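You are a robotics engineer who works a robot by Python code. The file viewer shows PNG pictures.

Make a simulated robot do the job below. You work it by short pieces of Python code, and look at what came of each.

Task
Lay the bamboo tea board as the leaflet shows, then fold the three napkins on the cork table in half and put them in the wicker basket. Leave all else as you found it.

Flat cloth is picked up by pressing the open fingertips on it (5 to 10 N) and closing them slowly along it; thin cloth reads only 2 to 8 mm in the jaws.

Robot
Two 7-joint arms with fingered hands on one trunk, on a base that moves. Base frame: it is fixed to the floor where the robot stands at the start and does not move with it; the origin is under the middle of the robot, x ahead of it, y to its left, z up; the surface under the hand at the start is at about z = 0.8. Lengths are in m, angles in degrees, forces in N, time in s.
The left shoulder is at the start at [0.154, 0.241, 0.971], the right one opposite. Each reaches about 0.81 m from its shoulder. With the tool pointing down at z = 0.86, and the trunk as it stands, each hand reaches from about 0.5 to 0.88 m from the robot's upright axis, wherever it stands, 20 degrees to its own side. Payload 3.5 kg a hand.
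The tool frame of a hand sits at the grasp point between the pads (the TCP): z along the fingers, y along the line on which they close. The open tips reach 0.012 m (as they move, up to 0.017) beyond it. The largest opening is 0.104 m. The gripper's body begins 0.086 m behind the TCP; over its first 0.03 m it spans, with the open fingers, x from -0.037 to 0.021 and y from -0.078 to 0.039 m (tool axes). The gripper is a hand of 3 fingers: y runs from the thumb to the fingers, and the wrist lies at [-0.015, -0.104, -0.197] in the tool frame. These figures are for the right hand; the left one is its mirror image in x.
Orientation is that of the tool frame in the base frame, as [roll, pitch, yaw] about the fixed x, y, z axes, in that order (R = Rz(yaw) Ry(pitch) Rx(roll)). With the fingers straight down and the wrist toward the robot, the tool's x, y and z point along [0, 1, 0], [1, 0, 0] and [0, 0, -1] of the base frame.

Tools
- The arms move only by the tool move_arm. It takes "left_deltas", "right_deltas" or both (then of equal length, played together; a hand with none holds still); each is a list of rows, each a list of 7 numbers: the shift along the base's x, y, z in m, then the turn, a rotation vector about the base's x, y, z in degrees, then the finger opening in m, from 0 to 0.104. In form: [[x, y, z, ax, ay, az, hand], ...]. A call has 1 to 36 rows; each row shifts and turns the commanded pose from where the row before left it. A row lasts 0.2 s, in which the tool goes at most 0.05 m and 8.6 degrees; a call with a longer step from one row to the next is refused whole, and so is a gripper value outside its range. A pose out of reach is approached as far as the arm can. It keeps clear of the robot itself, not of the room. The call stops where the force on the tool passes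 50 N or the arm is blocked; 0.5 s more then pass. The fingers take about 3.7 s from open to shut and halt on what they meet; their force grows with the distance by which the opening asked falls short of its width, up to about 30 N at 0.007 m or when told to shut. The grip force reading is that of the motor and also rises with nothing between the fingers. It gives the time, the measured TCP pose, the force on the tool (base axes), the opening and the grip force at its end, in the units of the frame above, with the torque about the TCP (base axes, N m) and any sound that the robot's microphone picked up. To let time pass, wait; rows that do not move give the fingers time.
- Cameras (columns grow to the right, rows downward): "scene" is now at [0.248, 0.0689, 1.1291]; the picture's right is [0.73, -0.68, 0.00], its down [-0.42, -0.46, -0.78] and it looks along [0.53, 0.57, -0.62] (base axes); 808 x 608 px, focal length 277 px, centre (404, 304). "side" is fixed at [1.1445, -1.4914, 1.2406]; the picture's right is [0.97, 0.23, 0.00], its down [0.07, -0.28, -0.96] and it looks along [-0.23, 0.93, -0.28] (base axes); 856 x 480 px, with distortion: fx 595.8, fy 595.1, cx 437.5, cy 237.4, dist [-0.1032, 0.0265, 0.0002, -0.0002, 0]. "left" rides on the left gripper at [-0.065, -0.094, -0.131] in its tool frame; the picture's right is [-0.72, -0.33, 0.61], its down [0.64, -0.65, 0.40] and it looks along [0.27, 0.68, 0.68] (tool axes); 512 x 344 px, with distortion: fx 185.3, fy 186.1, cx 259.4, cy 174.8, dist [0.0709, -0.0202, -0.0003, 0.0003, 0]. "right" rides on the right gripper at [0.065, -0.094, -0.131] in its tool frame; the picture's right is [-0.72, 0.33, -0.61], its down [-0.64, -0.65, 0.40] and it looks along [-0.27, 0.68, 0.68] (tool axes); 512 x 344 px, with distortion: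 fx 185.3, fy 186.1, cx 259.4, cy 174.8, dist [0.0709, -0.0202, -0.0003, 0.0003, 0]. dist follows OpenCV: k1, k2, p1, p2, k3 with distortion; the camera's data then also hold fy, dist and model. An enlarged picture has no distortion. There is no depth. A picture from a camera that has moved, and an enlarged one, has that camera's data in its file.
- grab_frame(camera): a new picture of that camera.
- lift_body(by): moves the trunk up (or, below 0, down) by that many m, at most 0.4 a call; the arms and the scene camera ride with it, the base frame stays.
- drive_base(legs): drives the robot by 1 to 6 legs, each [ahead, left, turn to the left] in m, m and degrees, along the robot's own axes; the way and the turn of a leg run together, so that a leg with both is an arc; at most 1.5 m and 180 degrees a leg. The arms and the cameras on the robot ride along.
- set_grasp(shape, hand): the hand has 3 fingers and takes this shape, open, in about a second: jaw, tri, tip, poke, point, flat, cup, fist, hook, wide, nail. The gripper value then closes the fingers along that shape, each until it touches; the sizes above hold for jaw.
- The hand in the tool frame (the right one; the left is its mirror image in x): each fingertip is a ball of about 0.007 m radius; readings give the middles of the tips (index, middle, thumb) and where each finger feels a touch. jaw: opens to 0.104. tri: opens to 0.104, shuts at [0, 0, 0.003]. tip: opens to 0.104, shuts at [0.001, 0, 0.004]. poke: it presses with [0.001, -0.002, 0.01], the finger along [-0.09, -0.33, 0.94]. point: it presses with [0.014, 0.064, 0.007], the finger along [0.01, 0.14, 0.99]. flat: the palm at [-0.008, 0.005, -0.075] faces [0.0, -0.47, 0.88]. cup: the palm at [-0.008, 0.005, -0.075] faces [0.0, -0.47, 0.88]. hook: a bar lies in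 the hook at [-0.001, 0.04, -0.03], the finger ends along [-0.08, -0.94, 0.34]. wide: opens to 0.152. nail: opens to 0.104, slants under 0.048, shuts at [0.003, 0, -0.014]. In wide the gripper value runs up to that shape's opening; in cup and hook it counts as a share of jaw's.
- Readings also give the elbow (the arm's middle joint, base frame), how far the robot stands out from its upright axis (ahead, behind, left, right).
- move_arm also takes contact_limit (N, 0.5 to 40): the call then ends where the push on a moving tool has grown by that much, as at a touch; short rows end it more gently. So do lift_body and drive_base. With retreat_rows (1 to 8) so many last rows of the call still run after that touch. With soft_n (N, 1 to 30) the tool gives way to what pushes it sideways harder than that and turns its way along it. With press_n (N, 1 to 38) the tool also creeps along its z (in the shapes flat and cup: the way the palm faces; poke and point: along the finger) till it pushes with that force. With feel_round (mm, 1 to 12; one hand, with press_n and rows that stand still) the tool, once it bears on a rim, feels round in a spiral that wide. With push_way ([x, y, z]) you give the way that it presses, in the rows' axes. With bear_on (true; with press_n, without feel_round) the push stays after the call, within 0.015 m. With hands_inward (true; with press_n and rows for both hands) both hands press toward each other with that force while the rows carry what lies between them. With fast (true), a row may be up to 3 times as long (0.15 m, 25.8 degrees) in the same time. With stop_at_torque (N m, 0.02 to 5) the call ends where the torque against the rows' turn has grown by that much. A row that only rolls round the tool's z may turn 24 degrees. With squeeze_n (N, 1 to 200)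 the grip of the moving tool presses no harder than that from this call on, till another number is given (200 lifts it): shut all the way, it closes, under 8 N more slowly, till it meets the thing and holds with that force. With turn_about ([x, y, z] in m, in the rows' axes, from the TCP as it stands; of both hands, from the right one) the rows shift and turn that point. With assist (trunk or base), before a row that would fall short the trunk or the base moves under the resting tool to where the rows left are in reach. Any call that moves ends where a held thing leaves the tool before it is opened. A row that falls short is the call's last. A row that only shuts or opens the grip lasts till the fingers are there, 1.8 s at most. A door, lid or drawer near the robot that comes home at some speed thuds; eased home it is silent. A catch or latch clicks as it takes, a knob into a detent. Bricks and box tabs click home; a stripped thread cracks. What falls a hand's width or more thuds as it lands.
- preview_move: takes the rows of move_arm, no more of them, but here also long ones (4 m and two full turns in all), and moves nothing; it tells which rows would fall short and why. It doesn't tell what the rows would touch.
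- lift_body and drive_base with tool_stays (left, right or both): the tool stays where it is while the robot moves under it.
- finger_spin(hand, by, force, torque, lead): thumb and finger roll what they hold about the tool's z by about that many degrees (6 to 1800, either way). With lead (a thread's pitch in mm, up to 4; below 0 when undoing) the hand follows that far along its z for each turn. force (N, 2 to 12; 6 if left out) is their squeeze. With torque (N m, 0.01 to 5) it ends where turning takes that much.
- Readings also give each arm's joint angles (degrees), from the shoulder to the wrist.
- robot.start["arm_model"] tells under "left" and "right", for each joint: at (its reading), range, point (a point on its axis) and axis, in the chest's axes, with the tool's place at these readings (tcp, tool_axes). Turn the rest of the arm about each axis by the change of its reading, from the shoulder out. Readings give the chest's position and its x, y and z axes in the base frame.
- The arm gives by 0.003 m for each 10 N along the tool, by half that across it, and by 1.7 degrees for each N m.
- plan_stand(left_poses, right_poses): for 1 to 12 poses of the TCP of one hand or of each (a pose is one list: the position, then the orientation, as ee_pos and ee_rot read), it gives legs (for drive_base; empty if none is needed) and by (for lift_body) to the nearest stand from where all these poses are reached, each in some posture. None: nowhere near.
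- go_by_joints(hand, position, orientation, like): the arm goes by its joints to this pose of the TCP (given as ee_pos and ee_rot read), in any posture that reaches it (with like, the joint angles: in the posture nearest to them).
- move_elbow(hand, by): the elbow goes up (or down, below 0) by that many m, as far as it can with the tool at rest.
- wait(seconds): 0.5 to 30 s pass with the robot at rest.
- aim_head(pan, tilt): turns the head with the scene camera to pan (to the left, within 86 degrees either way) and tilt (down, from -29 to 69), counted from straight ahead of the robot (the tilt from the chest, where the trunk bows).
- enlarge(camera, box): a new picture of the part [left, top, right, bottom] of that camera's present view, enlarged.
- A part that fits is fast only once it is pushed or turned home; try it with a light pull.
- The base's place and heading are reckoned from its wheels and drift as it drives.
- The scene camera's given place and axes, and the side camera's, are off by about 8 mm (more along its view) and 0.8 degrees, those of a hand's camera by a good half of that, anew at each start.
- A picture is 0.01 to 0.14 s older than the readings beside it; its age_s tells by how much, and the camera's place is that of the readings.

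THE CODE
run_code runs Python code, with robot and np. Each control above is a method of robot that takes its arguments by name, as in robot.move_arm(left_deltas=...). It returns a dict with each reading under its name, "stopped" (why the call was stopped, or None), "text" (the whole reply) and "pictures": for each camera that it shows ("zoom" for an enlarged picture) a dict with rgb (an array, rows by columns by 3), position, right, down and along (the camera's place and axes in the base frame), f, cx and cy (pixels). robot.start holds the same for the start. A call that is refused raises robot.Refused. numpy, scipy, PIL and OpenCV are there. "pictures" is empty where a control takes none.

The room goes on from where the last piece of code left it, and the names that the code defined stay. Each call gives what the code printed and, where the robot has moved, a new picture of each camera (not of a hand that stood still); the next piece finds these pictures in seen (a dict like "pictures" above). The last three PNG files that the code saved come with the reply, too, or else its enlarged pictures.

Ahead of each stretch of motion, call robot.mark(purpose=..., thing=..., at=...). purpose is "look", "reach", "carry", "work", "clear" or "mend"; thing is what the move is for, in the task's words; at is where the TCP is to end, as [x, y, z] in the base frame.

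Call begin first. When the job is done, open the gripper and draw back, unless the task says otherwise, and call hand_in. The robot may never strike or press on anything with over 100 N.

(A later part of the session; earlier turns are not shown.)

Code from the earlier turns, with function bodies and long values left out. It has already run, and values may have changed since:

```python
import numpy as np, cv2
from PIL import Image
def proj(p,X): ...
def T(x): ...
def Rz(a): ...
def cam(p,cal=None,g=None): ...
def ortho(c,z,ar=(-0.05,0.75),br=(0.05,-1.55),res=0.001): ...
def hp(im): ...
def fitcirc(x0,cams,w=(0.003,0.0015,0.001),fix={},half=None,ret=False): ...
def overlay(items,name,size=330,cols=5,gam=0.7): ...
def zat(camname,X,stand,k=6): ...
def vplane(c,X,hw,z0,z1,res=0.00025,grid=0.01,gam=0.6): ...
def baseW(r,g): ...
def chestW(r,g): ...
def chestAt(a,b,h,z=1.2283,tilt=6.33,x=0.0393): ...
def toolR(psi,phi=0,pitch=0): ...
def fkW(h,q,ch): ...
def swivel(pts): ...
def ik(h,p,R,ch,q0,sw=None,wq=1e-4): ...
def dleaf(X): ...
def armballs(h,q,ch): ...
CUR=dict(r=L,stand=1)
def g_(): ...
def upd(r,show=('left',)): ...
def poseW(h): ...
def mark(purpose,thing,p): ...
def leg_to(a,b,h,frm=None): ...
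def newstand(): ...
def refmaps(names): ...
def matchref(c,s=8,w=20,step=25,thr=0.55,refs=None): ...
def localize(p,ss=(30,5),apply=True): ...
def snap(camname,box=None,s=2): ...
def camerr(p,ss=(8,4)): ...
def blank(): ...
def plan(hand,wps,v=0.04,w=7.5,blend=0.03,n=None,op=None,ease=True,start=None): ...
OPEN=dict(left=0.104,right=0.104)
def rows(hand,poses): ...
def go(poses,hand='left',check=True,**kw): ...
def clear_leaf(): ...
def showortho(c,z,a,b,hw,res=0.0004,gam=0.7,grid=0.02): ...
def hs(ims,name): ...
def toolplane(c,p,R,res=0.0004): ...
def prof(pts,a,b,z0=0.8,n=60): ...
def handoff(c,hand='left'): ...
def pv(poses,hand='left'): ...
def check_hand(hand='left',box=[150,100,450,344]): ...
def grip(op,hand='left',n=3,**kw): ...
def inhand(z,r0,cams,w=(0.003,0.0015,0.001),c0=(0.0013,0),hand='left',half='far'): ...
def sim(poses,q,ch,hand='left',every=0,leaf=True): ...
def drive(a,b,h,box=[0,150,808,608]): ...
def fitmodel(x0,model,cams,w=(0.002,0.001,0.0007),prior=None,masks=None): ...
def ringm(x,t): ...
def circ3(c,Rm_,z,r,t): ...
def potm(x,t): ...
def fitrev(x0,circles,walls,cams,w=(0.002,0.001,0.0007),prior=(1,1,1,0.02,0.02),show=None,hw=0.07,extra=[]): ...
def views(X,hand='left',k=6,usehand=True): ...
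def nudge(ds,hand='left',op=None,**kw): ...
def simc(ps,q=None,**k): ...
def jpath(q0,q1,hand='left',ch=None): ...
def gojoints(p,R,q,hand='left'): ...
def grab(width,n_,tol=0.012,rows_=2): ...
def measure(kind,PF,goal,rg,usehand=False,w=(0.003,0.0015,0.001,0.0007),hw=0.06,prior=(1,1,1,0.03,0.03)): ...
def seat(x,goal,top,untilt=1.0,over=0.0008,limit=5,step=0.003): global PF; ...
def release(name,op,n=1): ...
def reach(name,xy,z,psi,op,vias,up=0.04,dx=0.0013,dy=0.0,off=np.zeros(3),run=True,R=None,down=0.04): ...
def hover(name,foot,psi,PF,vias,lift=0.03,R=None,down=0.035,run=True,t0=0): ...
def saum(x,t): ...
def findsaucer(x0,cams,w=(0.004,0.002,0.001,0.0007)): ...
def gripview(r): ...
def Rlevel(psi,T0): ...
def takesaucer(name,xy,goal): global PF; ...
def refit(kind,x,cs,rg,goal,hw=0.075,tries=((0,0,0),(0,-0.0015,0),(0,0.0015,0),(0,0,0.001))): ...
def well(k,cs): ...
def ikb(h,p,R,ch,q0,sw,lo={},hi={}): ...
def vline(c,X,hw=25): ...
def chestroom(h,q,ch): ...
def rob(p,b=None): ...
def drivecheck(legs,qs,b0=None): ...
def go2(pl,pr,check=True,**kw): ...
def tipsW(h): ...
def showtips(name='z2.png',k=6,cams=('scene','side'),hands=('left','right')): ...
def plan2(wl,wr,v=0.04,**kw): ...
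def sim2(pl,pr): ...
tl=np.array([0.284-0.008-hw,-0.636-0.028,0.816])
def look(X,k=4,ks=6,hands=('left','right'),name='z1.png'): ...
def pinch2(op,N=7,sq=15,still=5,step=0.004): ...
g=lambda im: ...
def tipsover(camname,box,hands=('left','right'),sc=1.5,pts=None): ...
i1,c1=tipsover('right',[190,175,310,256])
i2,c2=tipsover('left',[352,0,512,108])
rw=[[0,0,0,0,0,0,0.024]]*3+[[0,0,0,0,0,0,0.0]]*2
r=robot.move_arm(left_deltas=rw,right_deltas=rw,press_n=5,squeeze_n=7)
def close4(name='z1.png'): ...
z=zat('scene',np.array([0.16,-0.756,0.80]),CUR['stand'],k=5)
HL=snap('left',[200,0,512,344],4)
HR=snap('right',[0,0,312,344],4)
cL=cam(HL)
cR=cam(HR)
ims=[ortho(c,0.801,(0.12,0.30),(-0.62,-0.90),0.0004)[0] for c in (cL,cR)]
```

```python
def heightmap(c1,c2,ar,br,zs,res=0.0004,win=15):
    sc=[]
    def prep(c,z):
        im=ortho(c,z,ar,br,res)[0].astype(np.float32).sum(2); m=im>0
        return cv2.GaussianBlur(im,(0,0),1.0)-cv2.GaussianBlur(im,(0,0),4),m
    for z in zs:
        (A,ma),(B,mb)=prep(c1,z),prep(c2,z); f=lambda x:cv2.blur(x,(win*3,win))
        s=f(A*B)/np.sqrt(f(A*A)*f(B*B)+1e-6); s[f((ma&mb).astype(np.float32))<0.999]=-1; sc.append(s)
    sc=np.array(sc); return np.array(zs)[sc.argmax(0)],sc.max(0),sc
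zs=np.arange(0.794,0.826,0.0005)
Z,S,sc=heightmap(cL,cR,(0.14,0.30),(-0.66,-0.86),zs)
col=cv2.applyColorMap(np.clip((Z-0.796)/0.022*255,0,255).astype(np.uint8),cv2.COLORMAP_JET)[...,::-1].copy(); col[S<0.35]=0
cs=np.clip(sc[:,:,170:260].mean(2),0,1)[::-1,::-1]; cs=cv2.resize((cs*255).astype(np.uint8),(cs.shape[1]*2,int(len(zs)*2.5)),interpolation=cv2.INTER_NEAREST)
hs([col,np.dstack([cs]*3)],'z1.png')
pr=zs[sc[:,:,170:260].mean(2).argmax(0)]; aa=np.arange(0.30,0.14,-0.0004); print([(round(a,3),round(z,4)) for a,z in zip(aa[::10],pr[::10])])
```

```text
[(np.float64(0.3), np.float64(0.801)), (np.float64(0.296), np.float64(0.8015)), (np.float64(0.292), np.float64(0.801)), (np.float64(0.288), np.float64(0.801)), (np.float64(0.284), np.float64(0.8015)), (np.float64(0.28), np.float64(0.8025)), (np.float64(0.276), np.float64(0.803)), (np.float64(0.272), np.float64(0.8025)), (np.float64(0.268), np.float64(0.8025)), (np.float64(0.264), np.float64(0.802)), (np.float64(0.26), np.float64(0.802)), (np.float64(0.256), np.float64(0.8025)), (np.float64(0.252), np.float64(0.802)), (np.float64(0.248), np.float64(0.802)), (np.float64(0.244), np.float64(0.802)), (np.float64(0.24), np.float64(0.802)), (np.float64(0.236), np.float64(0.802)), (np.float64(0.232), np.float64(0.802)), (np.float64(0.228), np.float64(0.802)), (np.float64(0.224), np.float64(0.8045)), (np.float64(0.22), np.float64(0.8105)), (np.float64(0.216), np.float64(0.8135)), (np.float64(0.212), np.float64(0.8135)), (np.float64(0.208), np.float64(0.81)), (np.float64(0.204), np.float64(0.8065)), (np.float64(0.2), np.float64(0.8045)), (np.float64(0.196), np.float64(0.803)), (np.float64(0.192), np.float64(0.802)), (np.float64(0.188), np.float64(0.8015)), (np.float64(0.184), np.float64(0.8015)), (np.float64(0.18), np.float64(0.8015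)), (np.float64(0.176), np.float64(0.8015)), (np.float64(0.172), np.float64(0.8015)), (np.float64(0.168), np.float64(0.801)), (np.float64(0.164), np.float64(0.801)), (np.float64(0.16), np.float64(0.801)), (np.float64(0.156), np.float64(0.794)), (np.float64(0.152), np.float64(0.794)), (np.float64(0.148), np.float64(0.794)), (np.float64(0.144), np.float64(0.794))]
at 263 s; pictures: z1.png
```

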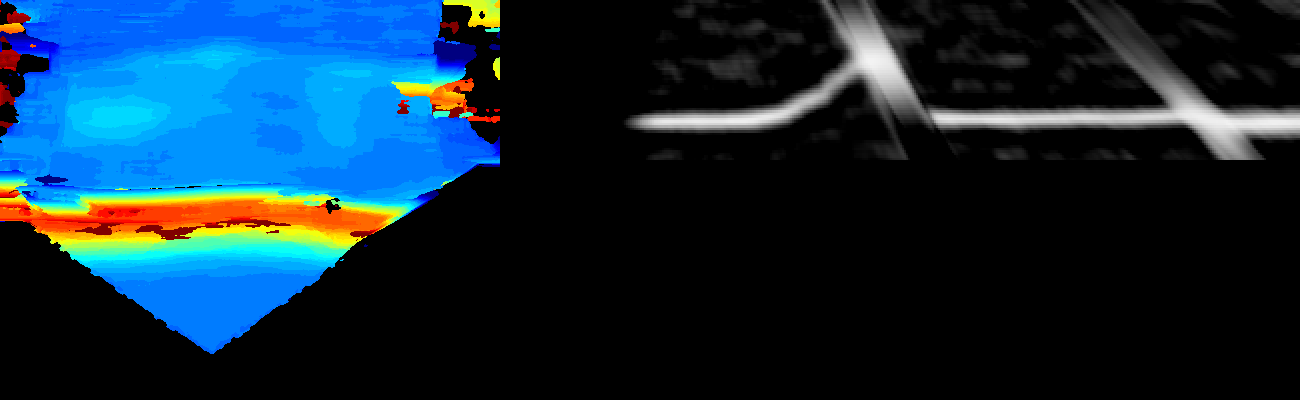

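```python
def rows2(dl,dr,ol,orr=None):
    Q=Rz(-g_()[2]); orr=ol if orr is None else orr
    f=lambda D,O:[[*map(float,Q@np.array(d,float)),0,0,0,float(o)] for d,o in zip(D,np.broadcast_to(O,len(D)))]
    return dict(left_deltas=f(dl,ol),right_deltas=f(dr,orr))
def mv2(dl,dr,ol,orr=None,**kw):
    a=rows2(dl,dr,ol,orr); r=robot.move_arm(**a,**kw); OPEN['left']=a['left_deltas'][-1][6]; OPEN['right']=a['right_deltas'][-1][6]
    upd(r,('left','right')); print([l for l in r['text'].split('\n') if 'mean' in l]); return r
def top(a=0.16,b=-0.76,name='z1.png',hw=0.16,z=0.801,k=4.5):
    zz=zat('scene',np.array([a,b,0.80]),CUR['stand'],k=k); c=cam(zz); Image.fromarray(showortho(c,z,a,b,hw,res=hw/400)).save(name); return c
mark('mend','pink napkin',poseW('left')[0]+[0.023,0,0])
D=[[0,0,0]]*3+[[0.002,0,0]]*11
mv2(D,D,0.0,press_n=8)
close4('z2.png'); top();
```

```text
t=266.4 stopped=None base=[-0.361 -0.751  0.285] chestz=1.2294
 left: p=[ 0.2676 -0.6662  0.8123] psi=-6.2 z=[ 0.007 -0.004 -1.   ] F=[-6.7  0.5  8.3] M=[-0.06, 0.02, 0.02] open=0.0 grip=7.0
   q=[50.8, 6.4, -45.3, 59.8, 14.8, -58.4, 32.5] elb=[-0.076 -0.499  1.026] sw=-52 tips=[[-0.0054, -0.0016, 0.0019], [0.0108, -0.0018, 0.0032], [0.001, -0.0123, 0.0036]]
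 right: p=[ 0.2621 -0.8527  0.8127] psi=6.2 z=[ 0.005  0.006 -1.   ] F=[-5. -0.  7.] M=[-0.05, 0.04, -0.01] open=0.0 grip=7.0
   q=[47.9, 8.0, -41.6, 64.0, 13.8, -60.2, 30.3] elb=[-0.084 -1.017  1.016] sw=-125 tips=[[0.0073, 0.0039, 0.004], [-0.0111, -0.0006, 0.0036], [0.0001, -0.004, 0.0045]]
  left_touch: [-, -, [-0.0022, -0.0111, 0.0074]] | left joints allow a turn about the tool's z of: [50.0, -50.0] | right joints allow a turn about the tool's z of: [60.0, -60.0]
[]
at 266 s; pictures: scene, right, left, side, z2.png, z1.png
```

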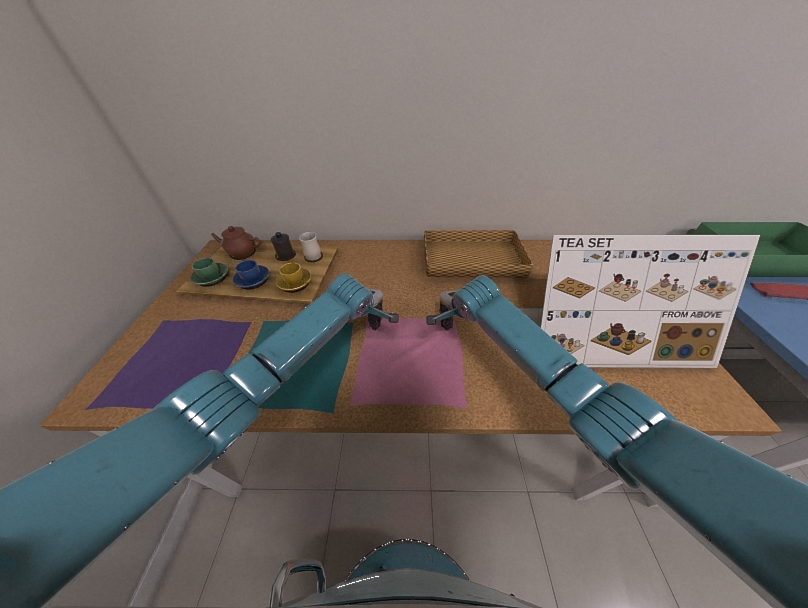

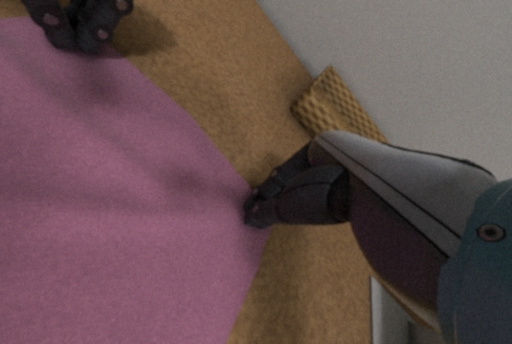

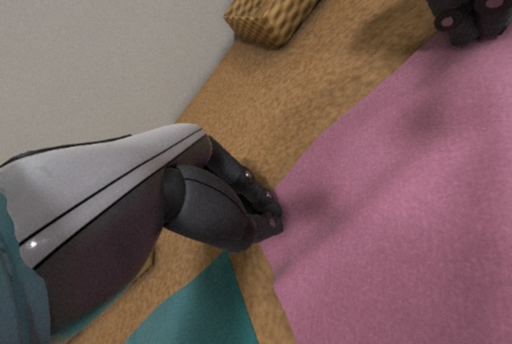

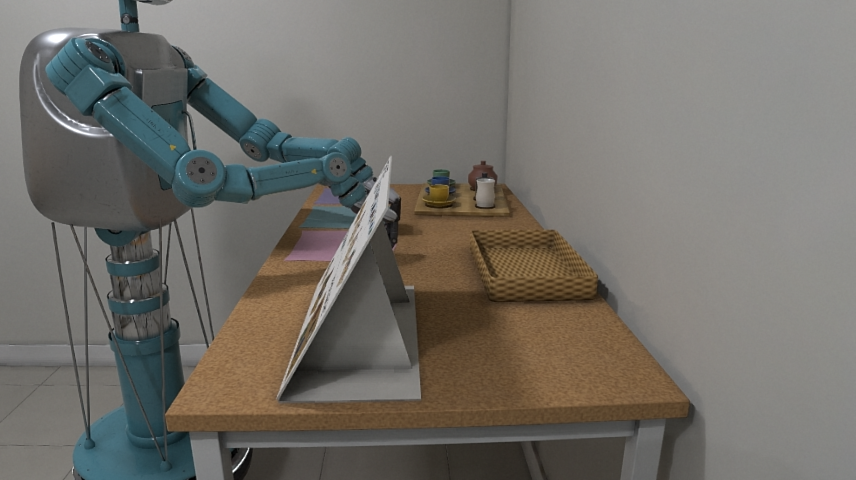

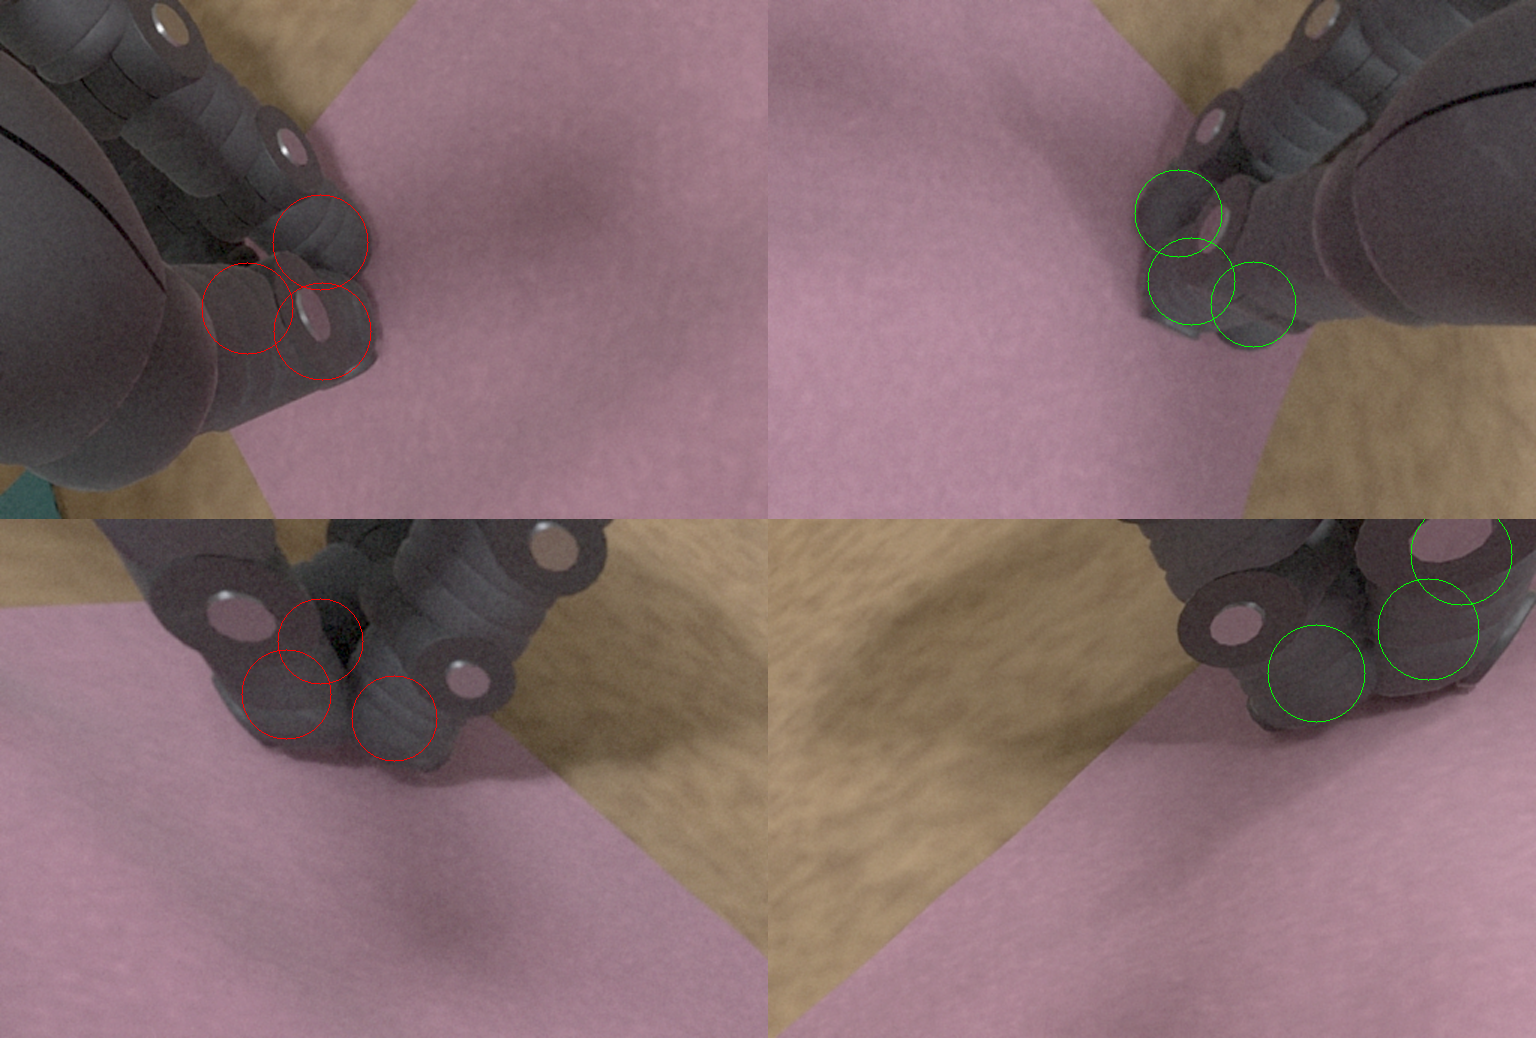

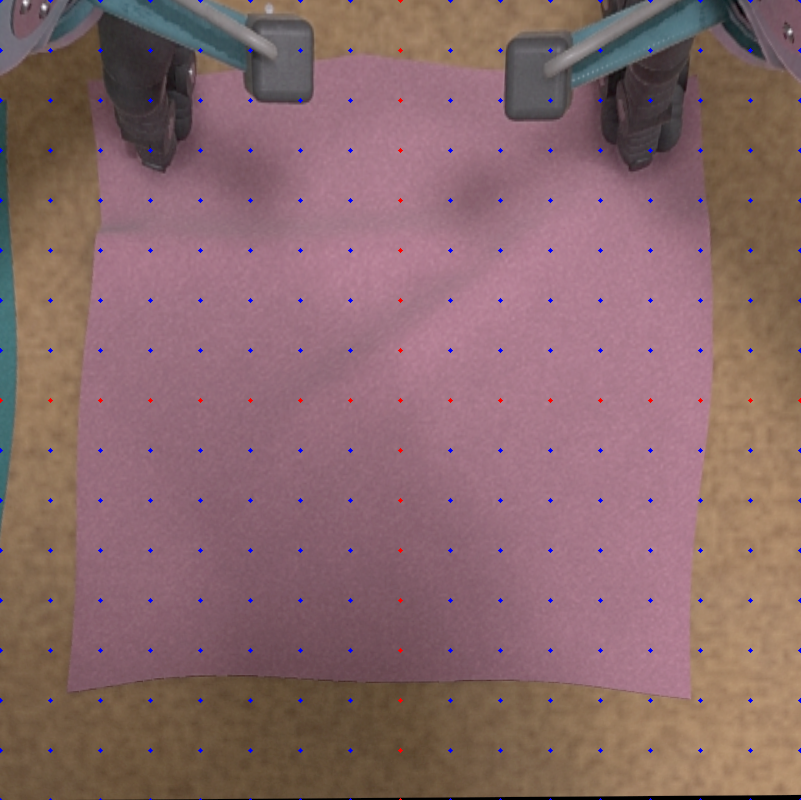

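```python
s=robot.start
print({k:s[k] for k in s if k.startswith('chest') or k.startswith('stands') or k.startswith('trunk') or k.startswith('robot')})
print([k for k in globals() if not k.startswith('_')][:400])
print(s['arm_model']['left'])
```

```text
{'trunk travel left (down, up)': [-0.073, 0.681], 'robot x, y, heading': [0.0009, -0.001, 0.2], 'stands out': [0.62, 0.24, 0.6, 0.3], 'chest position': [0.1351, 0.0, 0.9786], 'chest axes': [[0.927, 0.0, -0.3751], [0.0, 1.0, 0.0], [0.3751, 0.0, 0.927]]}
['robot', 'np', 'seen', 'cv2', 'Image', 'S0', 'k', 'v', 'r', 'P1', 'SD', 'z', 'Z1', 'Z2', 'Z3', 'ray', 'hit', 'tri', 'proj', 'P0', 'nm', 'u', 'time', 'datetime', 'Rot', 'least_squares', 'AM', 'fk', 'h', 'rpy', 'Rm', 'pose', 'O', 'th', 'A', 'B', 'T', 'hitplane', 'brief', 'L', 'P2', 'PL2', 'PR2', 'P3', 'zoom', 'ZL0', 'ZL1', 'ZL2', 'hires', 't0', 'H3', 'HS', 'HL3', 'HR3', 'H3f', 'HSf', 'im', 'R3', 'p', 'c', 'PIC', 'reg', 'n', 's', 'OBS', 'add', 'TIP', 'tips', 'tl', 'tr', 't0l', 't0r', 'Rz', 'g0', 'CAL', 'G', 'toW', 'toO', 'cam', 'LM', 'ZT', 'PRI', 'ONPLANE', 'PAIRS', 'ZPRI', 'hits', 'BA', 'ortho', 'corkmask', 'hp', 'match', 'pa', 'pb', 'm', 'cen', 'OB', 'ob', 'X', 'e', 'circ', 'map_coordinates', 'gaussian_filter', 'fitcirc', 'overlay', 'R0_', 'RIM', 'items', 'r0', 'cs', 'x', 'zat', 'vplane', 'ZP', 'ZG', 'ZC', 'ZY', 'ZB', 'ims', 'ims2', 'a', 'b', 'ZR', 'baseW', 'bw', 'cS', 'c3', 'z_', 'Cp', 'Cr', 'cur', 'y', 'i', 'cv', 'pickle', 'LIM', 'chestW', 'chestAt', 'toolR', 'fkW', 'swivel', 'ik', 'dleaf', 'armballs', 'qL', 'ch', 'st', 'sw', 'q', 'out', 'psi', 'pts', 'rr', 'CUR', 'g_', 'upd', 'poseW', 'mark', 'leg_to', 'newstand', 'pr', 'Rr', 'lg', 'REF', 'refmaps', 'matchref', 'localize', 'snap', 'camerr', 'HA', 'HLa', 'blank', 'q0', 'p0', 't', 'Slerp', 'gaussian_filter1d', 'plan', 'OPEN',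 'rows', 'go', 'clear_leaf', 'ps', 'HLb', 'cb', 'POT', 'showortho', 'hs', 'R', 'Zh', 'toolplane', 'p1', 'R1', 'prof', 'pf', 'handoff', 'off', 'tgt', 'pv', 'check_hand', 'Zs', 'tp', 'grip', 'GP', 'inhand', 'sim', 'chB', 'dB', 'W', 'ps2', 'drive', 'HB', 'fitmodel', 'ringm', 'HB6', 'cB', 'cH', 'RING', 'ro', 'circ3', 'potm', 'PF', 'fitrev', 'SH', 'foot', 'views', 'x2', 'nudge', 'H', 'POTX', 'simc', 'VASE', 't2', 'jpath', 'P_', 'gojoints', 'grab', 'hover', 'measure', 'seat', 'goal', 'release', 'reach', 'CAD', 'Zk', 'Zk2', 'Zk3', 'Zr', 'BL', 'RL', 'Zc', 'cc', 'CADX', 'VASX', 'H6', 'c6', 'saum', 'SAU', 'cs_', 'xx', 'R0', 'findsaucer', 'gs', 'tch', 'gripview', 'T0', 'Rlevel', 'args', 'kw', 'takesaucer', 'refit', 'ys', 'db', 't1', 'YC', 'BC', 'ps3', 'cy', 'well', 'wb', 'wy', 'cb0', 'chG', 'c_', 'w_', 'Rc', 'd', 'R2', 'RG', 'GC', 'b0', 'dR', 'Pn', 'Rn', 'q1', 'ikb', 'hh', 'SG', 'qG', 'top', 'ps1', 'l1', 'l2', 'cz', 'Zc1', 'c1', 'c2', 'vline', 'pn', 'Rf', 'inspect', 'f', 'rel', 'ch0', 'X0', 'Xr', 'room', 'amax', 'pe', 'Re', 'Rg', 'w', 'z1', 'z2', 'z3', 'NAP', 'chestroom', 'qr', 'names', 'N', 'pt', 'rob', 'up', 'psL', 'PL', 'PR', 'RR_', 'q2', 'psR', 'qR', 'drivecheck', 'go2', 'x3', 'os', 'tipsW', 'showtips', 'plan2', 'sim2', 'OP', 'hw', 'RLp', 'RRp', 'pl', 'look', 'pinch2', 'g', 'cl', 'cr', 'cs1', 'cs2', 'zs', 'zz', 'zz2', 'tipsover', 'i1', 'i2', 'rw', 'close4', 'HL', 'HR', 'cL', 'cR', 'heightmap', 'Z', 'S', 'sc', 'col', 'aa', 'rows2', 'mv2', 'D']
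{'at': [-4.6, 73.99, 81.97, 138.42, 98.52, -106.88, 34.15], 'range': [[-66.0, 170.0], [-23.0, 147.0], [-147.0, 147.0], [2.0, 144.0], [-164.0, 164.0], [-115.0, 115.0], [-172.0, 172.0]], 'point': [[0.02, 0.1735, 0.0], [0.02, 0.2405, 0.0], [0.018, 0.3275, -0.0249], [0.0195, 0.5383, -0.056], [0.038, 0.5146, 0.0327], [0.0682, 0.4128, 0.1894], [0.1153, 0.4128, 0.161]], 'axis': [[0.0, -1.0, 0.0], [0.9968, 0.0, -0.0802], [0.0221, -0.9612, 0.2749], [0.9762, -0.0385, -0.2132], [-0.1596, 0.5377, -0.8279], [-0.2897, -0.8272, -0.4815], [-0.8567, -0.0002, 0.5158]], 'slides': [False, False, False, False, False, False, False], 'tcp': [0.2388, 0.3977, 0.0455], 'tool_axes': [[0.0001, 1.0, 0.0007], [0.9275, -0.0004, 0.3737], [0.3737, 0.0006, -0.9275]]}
at 266 s; pictures: none, as the robot has not moved
```

```python
OP=0.08; RLp=toolR(-3); RRp=toolR(3)
tl=np.array([0.1685,-0.663,0.816]); tr=np.array([0.167,-0.854,0.816])
pL,_=poseW('left'); pR,_=poseW('right')
def arc(hand,p,t,R,op0,op1):
    return [(p+[-0.002,0,0.016],None,op0),((p+t)/2+[0,0,0.03],R,(op0+op1)/2),(t+[0,0,0.018],R,op1),(t,R,op1)]
pl,pr=plan2(arc('left',pL,tl,RLp,0,OP),arc('right',pR,tr,RRp,0,OP),v=[0.008,0.011,0.011,0.008],blend=0.008)
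pl=[(p,R,0.0 if i<2 else OP) for i,(p,R,o) in enumerate(pl)]; pr=[(p,R,0.0 if i<2 else OP) for i,(p,R,o) in enumerate(pr)]
print(len(pl),np.round([p[2] for p,_,_ in pl],3)); sim2(pl,pr)
mark('reach','pink napkin',tl); go2(pl,pr,squeeze_n=20)
top(); blank()
```

```text
16 [0.814 0.82  0.827 0.831 0.835 0.838 0.841 0.843 0.842 0.84  0.837 0.835
 0.831 0.824 0.818 0.816]
sim end q [ 36.  15. -47.  92.   7. -74.  44.] sw -53 err 0.0 leaf 0.307 max b -0.396 min elbow z 0.981
sim end q [ 34.  16. -43.  93.   6. -75.  41.] sw -124 err 0.0 leaf 0.134 max b -0.765 min elbow z 0.975
t=270.1 stopped=None base=[-0.361 -0.751  0.285] chestz=1.2296
 left: p=[ 0.1699 -0.662   0.8124] psi=-3.2 z=[ 0.007 -0.002 -1.   ] F=[-0.6  0.   1.3] M=[0.03, -0.09, 0.03] open=0.0815 grip=0.0
   q=[35.9, 15.7, -46.8, 91.6, 6.6, -73.4, 44.3] elb=[-0.138 -0.451  0.98 ] sw=-53 tips=[[-0.0057, 0.0473, 0.0046], [0.0115, 0.047, 0.0038], [-0.0008, -0.0495, 0.0028]]
 right: p=[ 0.1697 -0.8548  0.8122] psi=3.1 z=[ 0.004 -0.003 -1.   ] F=[-0.3  0.2  1.6] M=[-0.01, -0.1, 0.01] open=0.0812 grip=0.1
   q=[33.0, 15.0, -42.2, 92.8, 5.1, -73.9, 40.5] elb=[-0.147 -1.053  0.972] sw=-123 tips=[[0.0065, 0.0467, 0.004], [-0.0102, 0.0463, 0.0039], [-0.0003, -0.0479, 0.0028]]
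  left joints allow a turn about the tool's z of: [110.0, -100.0] | right joints allow a turn about the tool's z of: [100.0, -110.0]
at 270 s; pictures: scene, right, left, side, z1.png, z0.png
```

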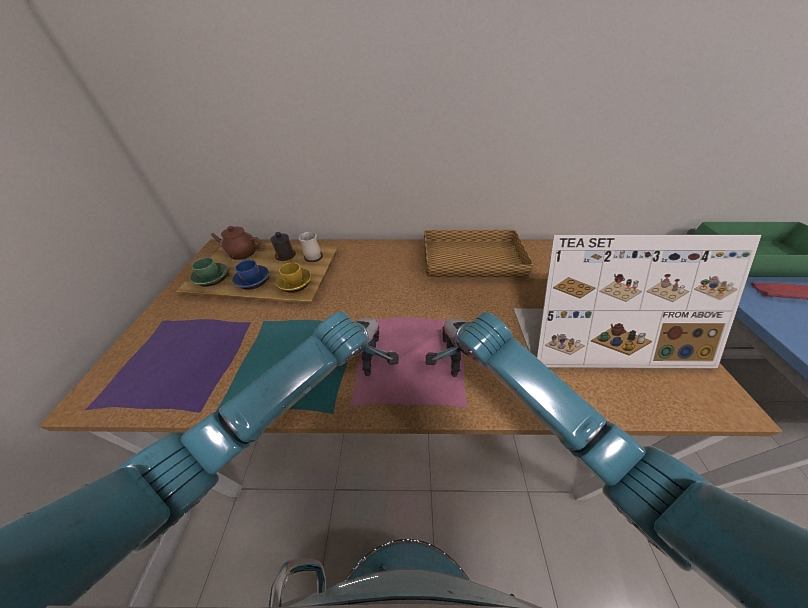

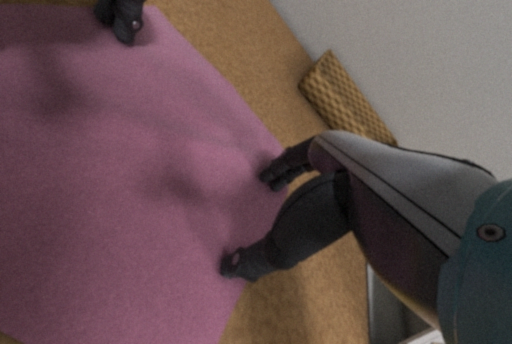

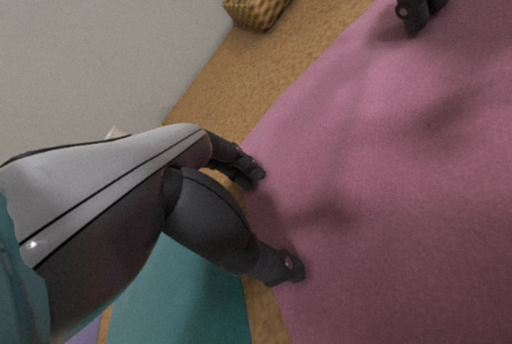

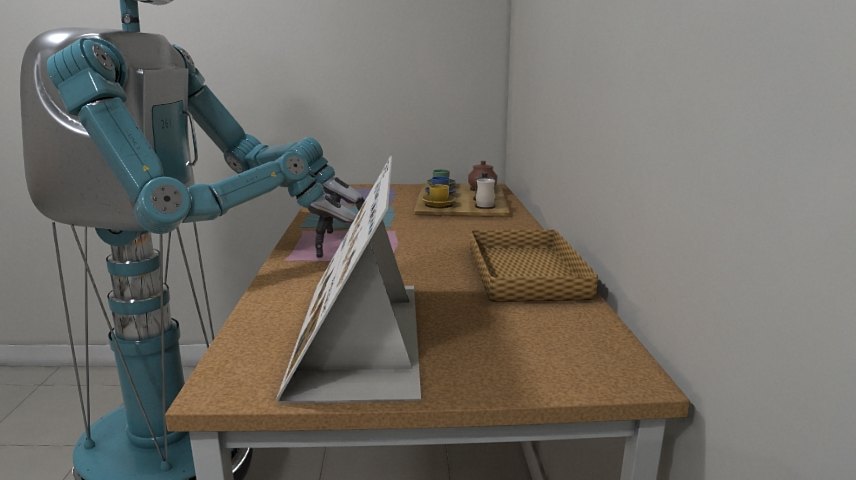

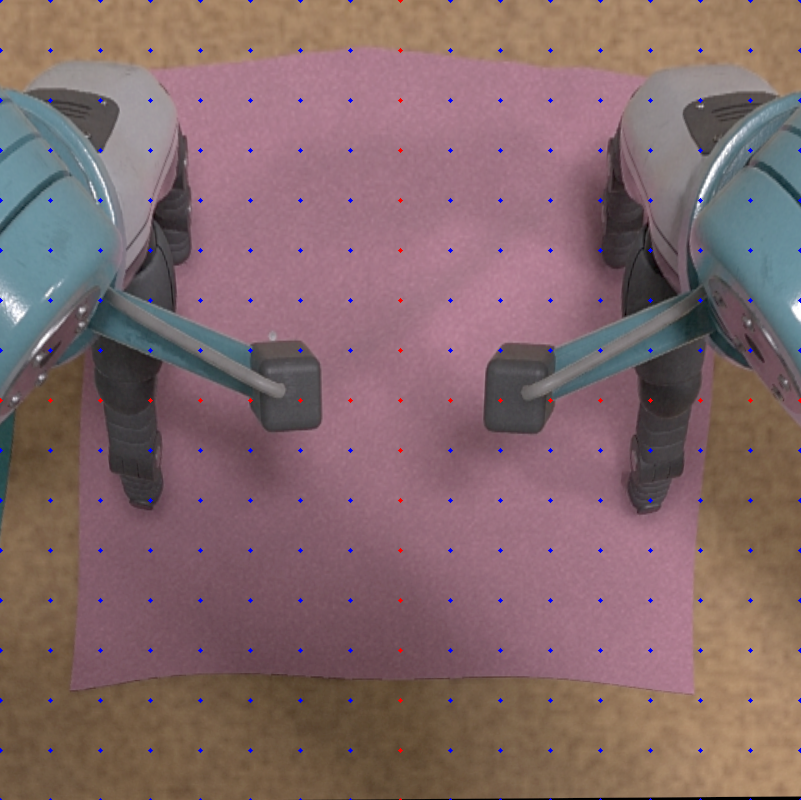

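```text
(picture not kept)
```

```python
mark('work','pink napkin',poseW('left')[0])
D=[[0,0,0]]*6
mv2(D,D,[OP]*3+[0.0]*3,press_n=8,squeeze_n=20)
close4('z2.png'); top();
```

```text
t=273.9 stopped=None base=[-0.361 -0.751  0.285] chestz=1.2294
 left: p=[ 0.1713 -0.6621  0.8097] psi=-3.3 z=[ 0.01  -0.004 -1.   ] F=[ 2.3 -1.6  3.6] M=[0.09, -0.03, 0.02] open=0.0204 grip=19.9
   q=[35.7, 15.6, -46.9, 91.1, 6.3, -72.5, 44.3] elb=[-0.139 -0.451  0.979] sw=-53 tips=[[-0.0066, 0.002, -0.0001], [0.0109, 0.0197, 0.0012], [-0.0004, -0.0071, -0.0018]]
 right: p=[ 0.1706 -0.8541  0.81  ] psi=3.2 z=[ 0.007 -0.003 -1.   ] F=[1.3 0.8 2.4] M=[0.06, -0.11, 0.04] open=0.0241 grip=20.1
   q=[33.0, 14.9, -42.3, 92.4, 5.0, -73.3, 40.4] elb=[-0.148 -1.052  0.972] sw=-123 tips=[[0.0059, 0.008, 0.0017], [-0.0111, 0.0197, 0.0018], [0.0025, -0.0072, -0.0022]]
  left joints allow a turn about the tool's z of: [110.0, -100.0] | right joints allow a turn about the tool's z of: [100.0, -110.0]
['left_mean force: [-0.28, 0.3, 6.85]', 'right_mean force: [0.17, 0.04, 7.05]']
at 275 s; pictures: scene, right, left, side, z2.png, z1.png
```

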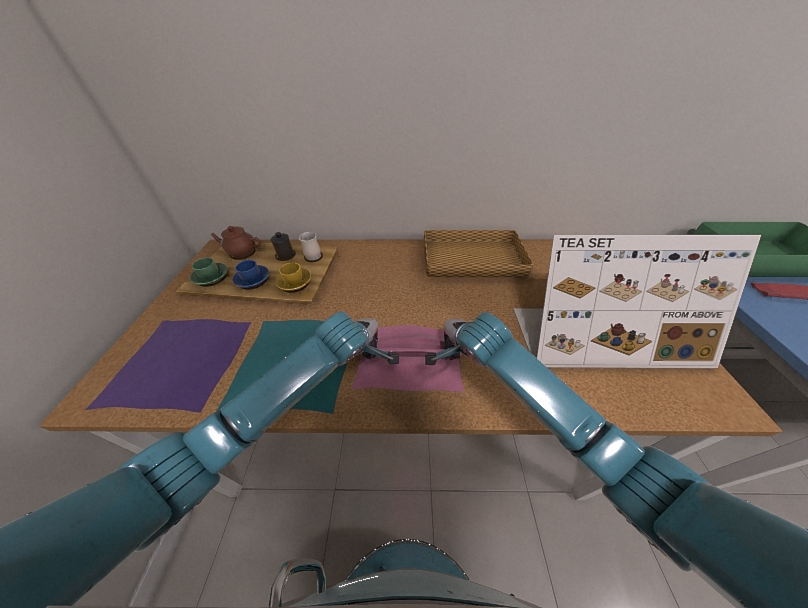

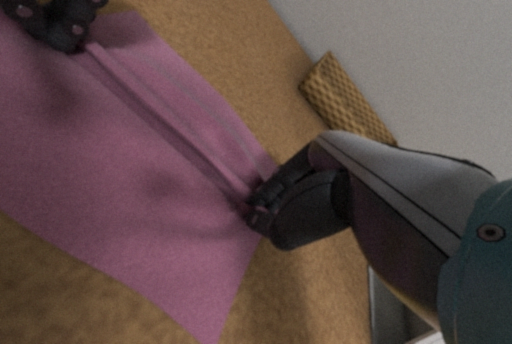

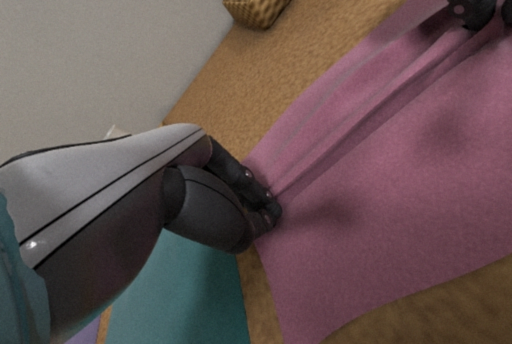

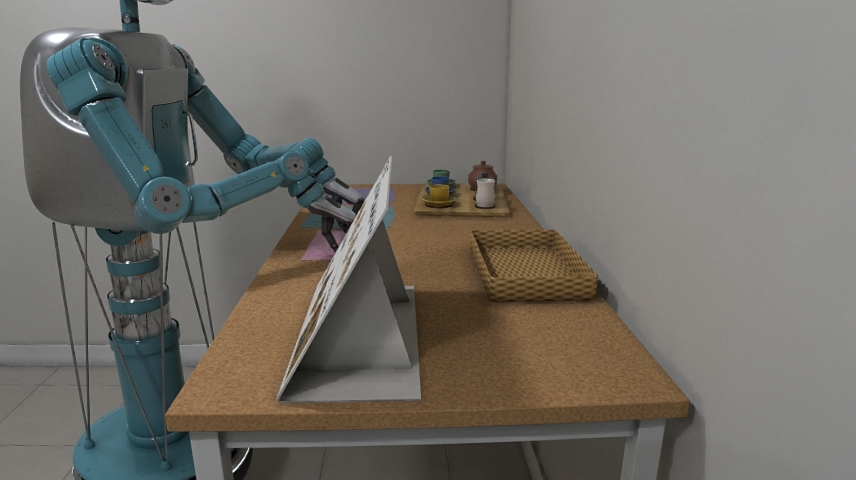

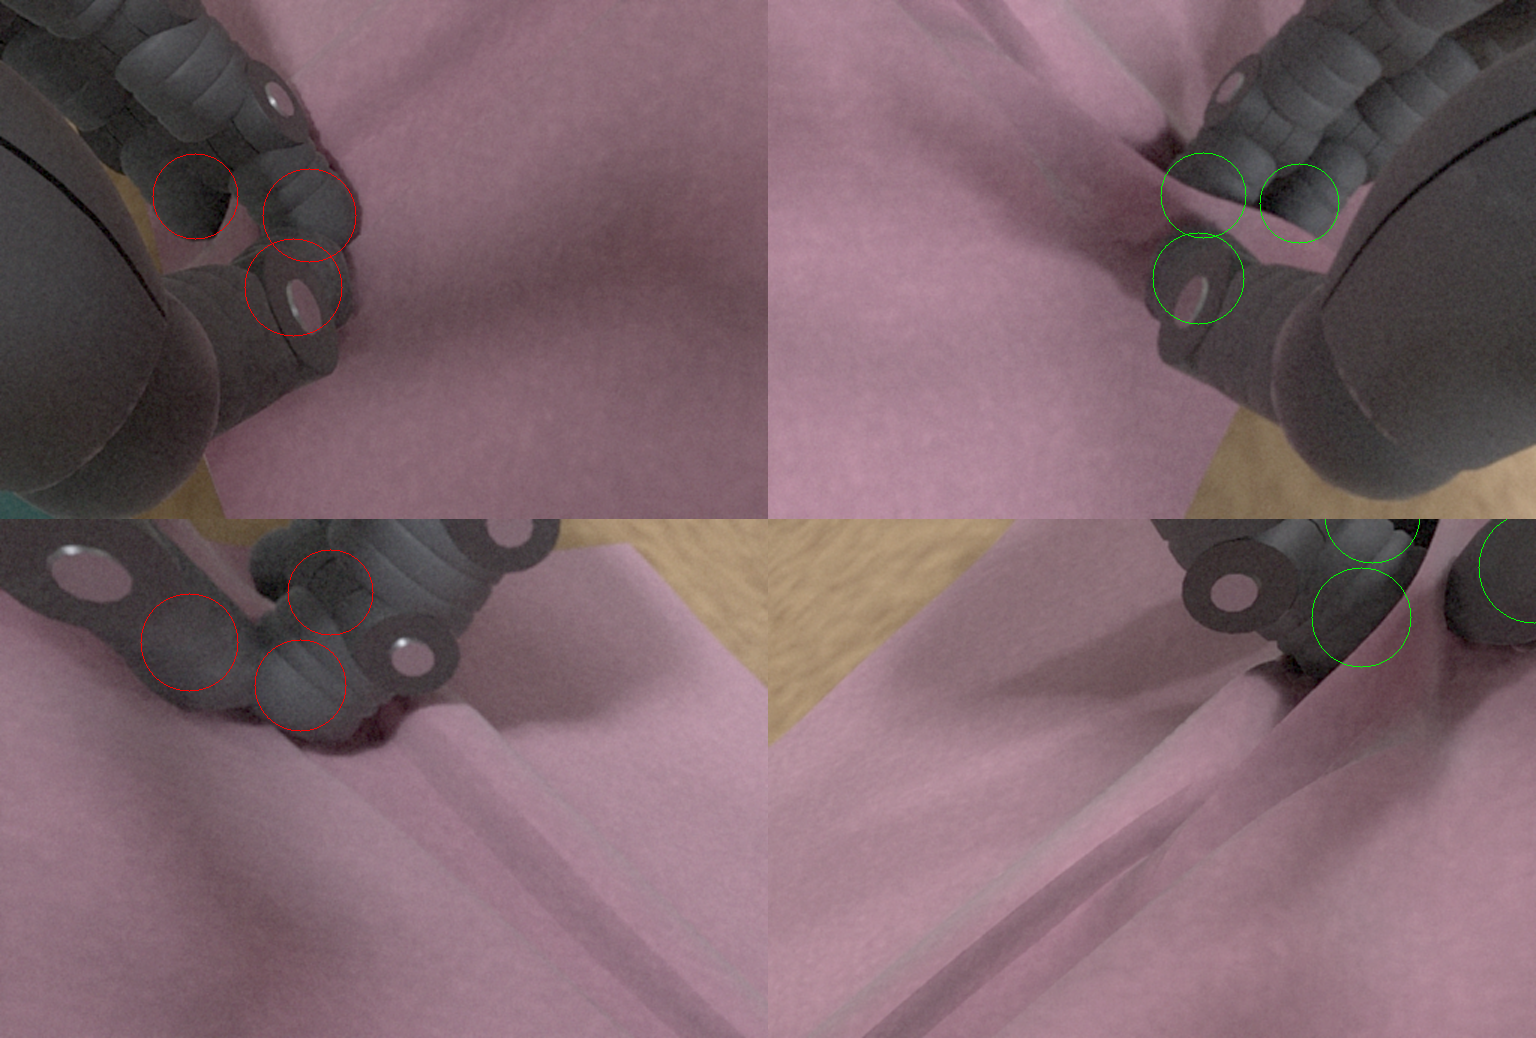

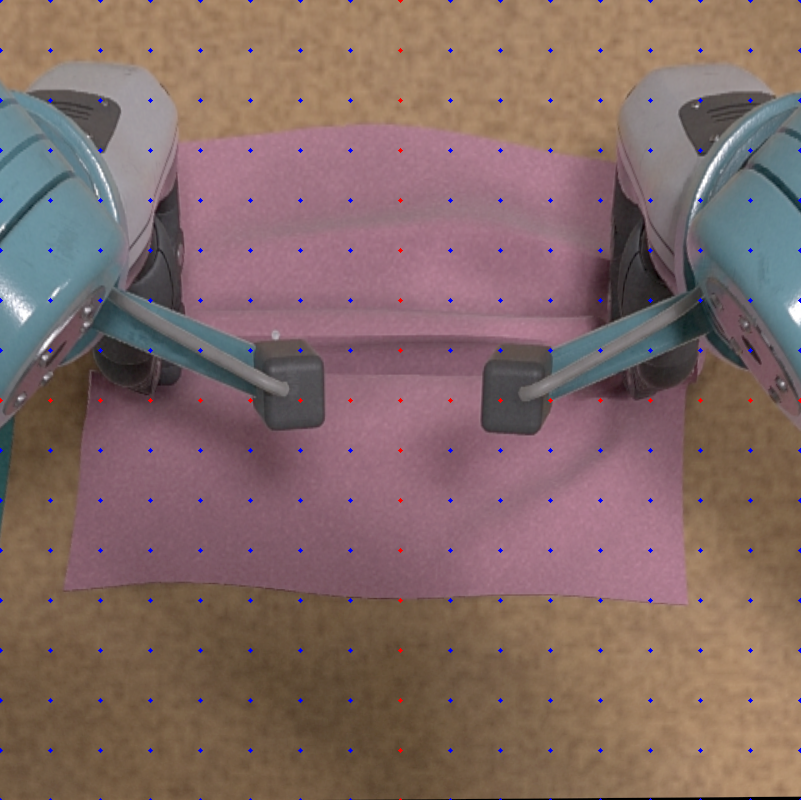

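```python
r=robot.wait(seconds=0.5); upd(r,('left','right'))
mark('work','pink napkin',poseW('left')[0]+[0.03,0,0.095])
D=[[0,0,0.003],[0,0,0.005],[0,0,0.007],[0,0,0.008],[0,0,0.008],[0,0,0.005]]
mv2(D,D,0.0)
close4('z2.png'); look(np.array([0.17,-0.758,0.83]),hands=None);
```

```text
t=275.6 stopped=None base=[-0.361 -0.751  0.285] chestz=1.2296
 left: p=[ 0.1713 -0.6619  0.8106] psi=-2.8 z=[ 0.007  0.001 -1.   ] F=[1.2 0.3 4.5] M=[-0.07, -0.12, -0.03] open=0.0031 grip=20.7
   q=[36.0, 15.3, -46.8, 90.9, 6.1, -73.2, 44.4] elb=[-0.137 -0.453  0.98 ] sw=-53 tips=[[-0.0055, -0.0018, 0.0019], [0.0107, 0.0081, 0.0018], [0.0029, -0.0055, -0.0002]]
 right: p=[ 0.1706 -0.8535  0.8124] psi=3.2 z=[ 0.009  0.    -1.   ] F=[1.4 0.6 7. ] M=[0.05, -0.03, 0.05] open=0.0039 grip=20.1
   q=[33.0, 14.9, -42.2, 92.6, 5.1, -73.5, 40.4] elb=[-0.147 -1.053  0.972] sw=-123 tips=[[0.0038, 0.0064, 0.004], [-0.0108, 0.0068, 0.0026], [-0.0017, -0.0066, 0.0014]]
  right_touch: [[0.0073, 0.0071, 0.0119], -, -]
t=277.3 stopped=None base=[-0.361 -0.751  0.285] chestz=1.2295
 left: p=[ 0.1697 -0.6612  0.8432] psi=-2.8 z=[ 0.002  0.002 -1.   ] F=[-0.6 -0.1 -1.1] M=[-0.03, -0.16, 0.0] open=0.0028 grip=20.3
   q=[37.6, 15.7, -45.4, 95.8, 8.1, -79.3, 43.3] elb=[-0.131 -0.45   0.985] sw=-54 tips=[[-0.0055, -0.0018, 0.0019], [0.0107, 0.0081, 0.0018], [0.0029, -0.0055, -0.0002]]
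 right: p=[ 0.1694 -0.8545  0.8444] psi=3.1 z=[ 0.004 -0.003 -1.   ] F=[0.1 0.5 0. ] M=[-0.03, 0.01, -0.01] open=0.0014 grip=20.2
   q=[34.7, 15.2, -41.0, 97.3, 6.8, -79.7, 39.4] elb=[-0.14  -1.054  0.977] sw=-123 tips=[[0.0052, 0.0027, 0.0045], [-0.012, 0.006, 0.0017], [-0.0034, -0.0051, 0.0003]]
  left joints allow a turn about the tool's z of: [120.0, -110.0] | right joints allow a turn about the tool's z of: [110.0, -120.0]
[]
at 277 s; pictures: scene, right, left, side, z2.png, z1.png
```

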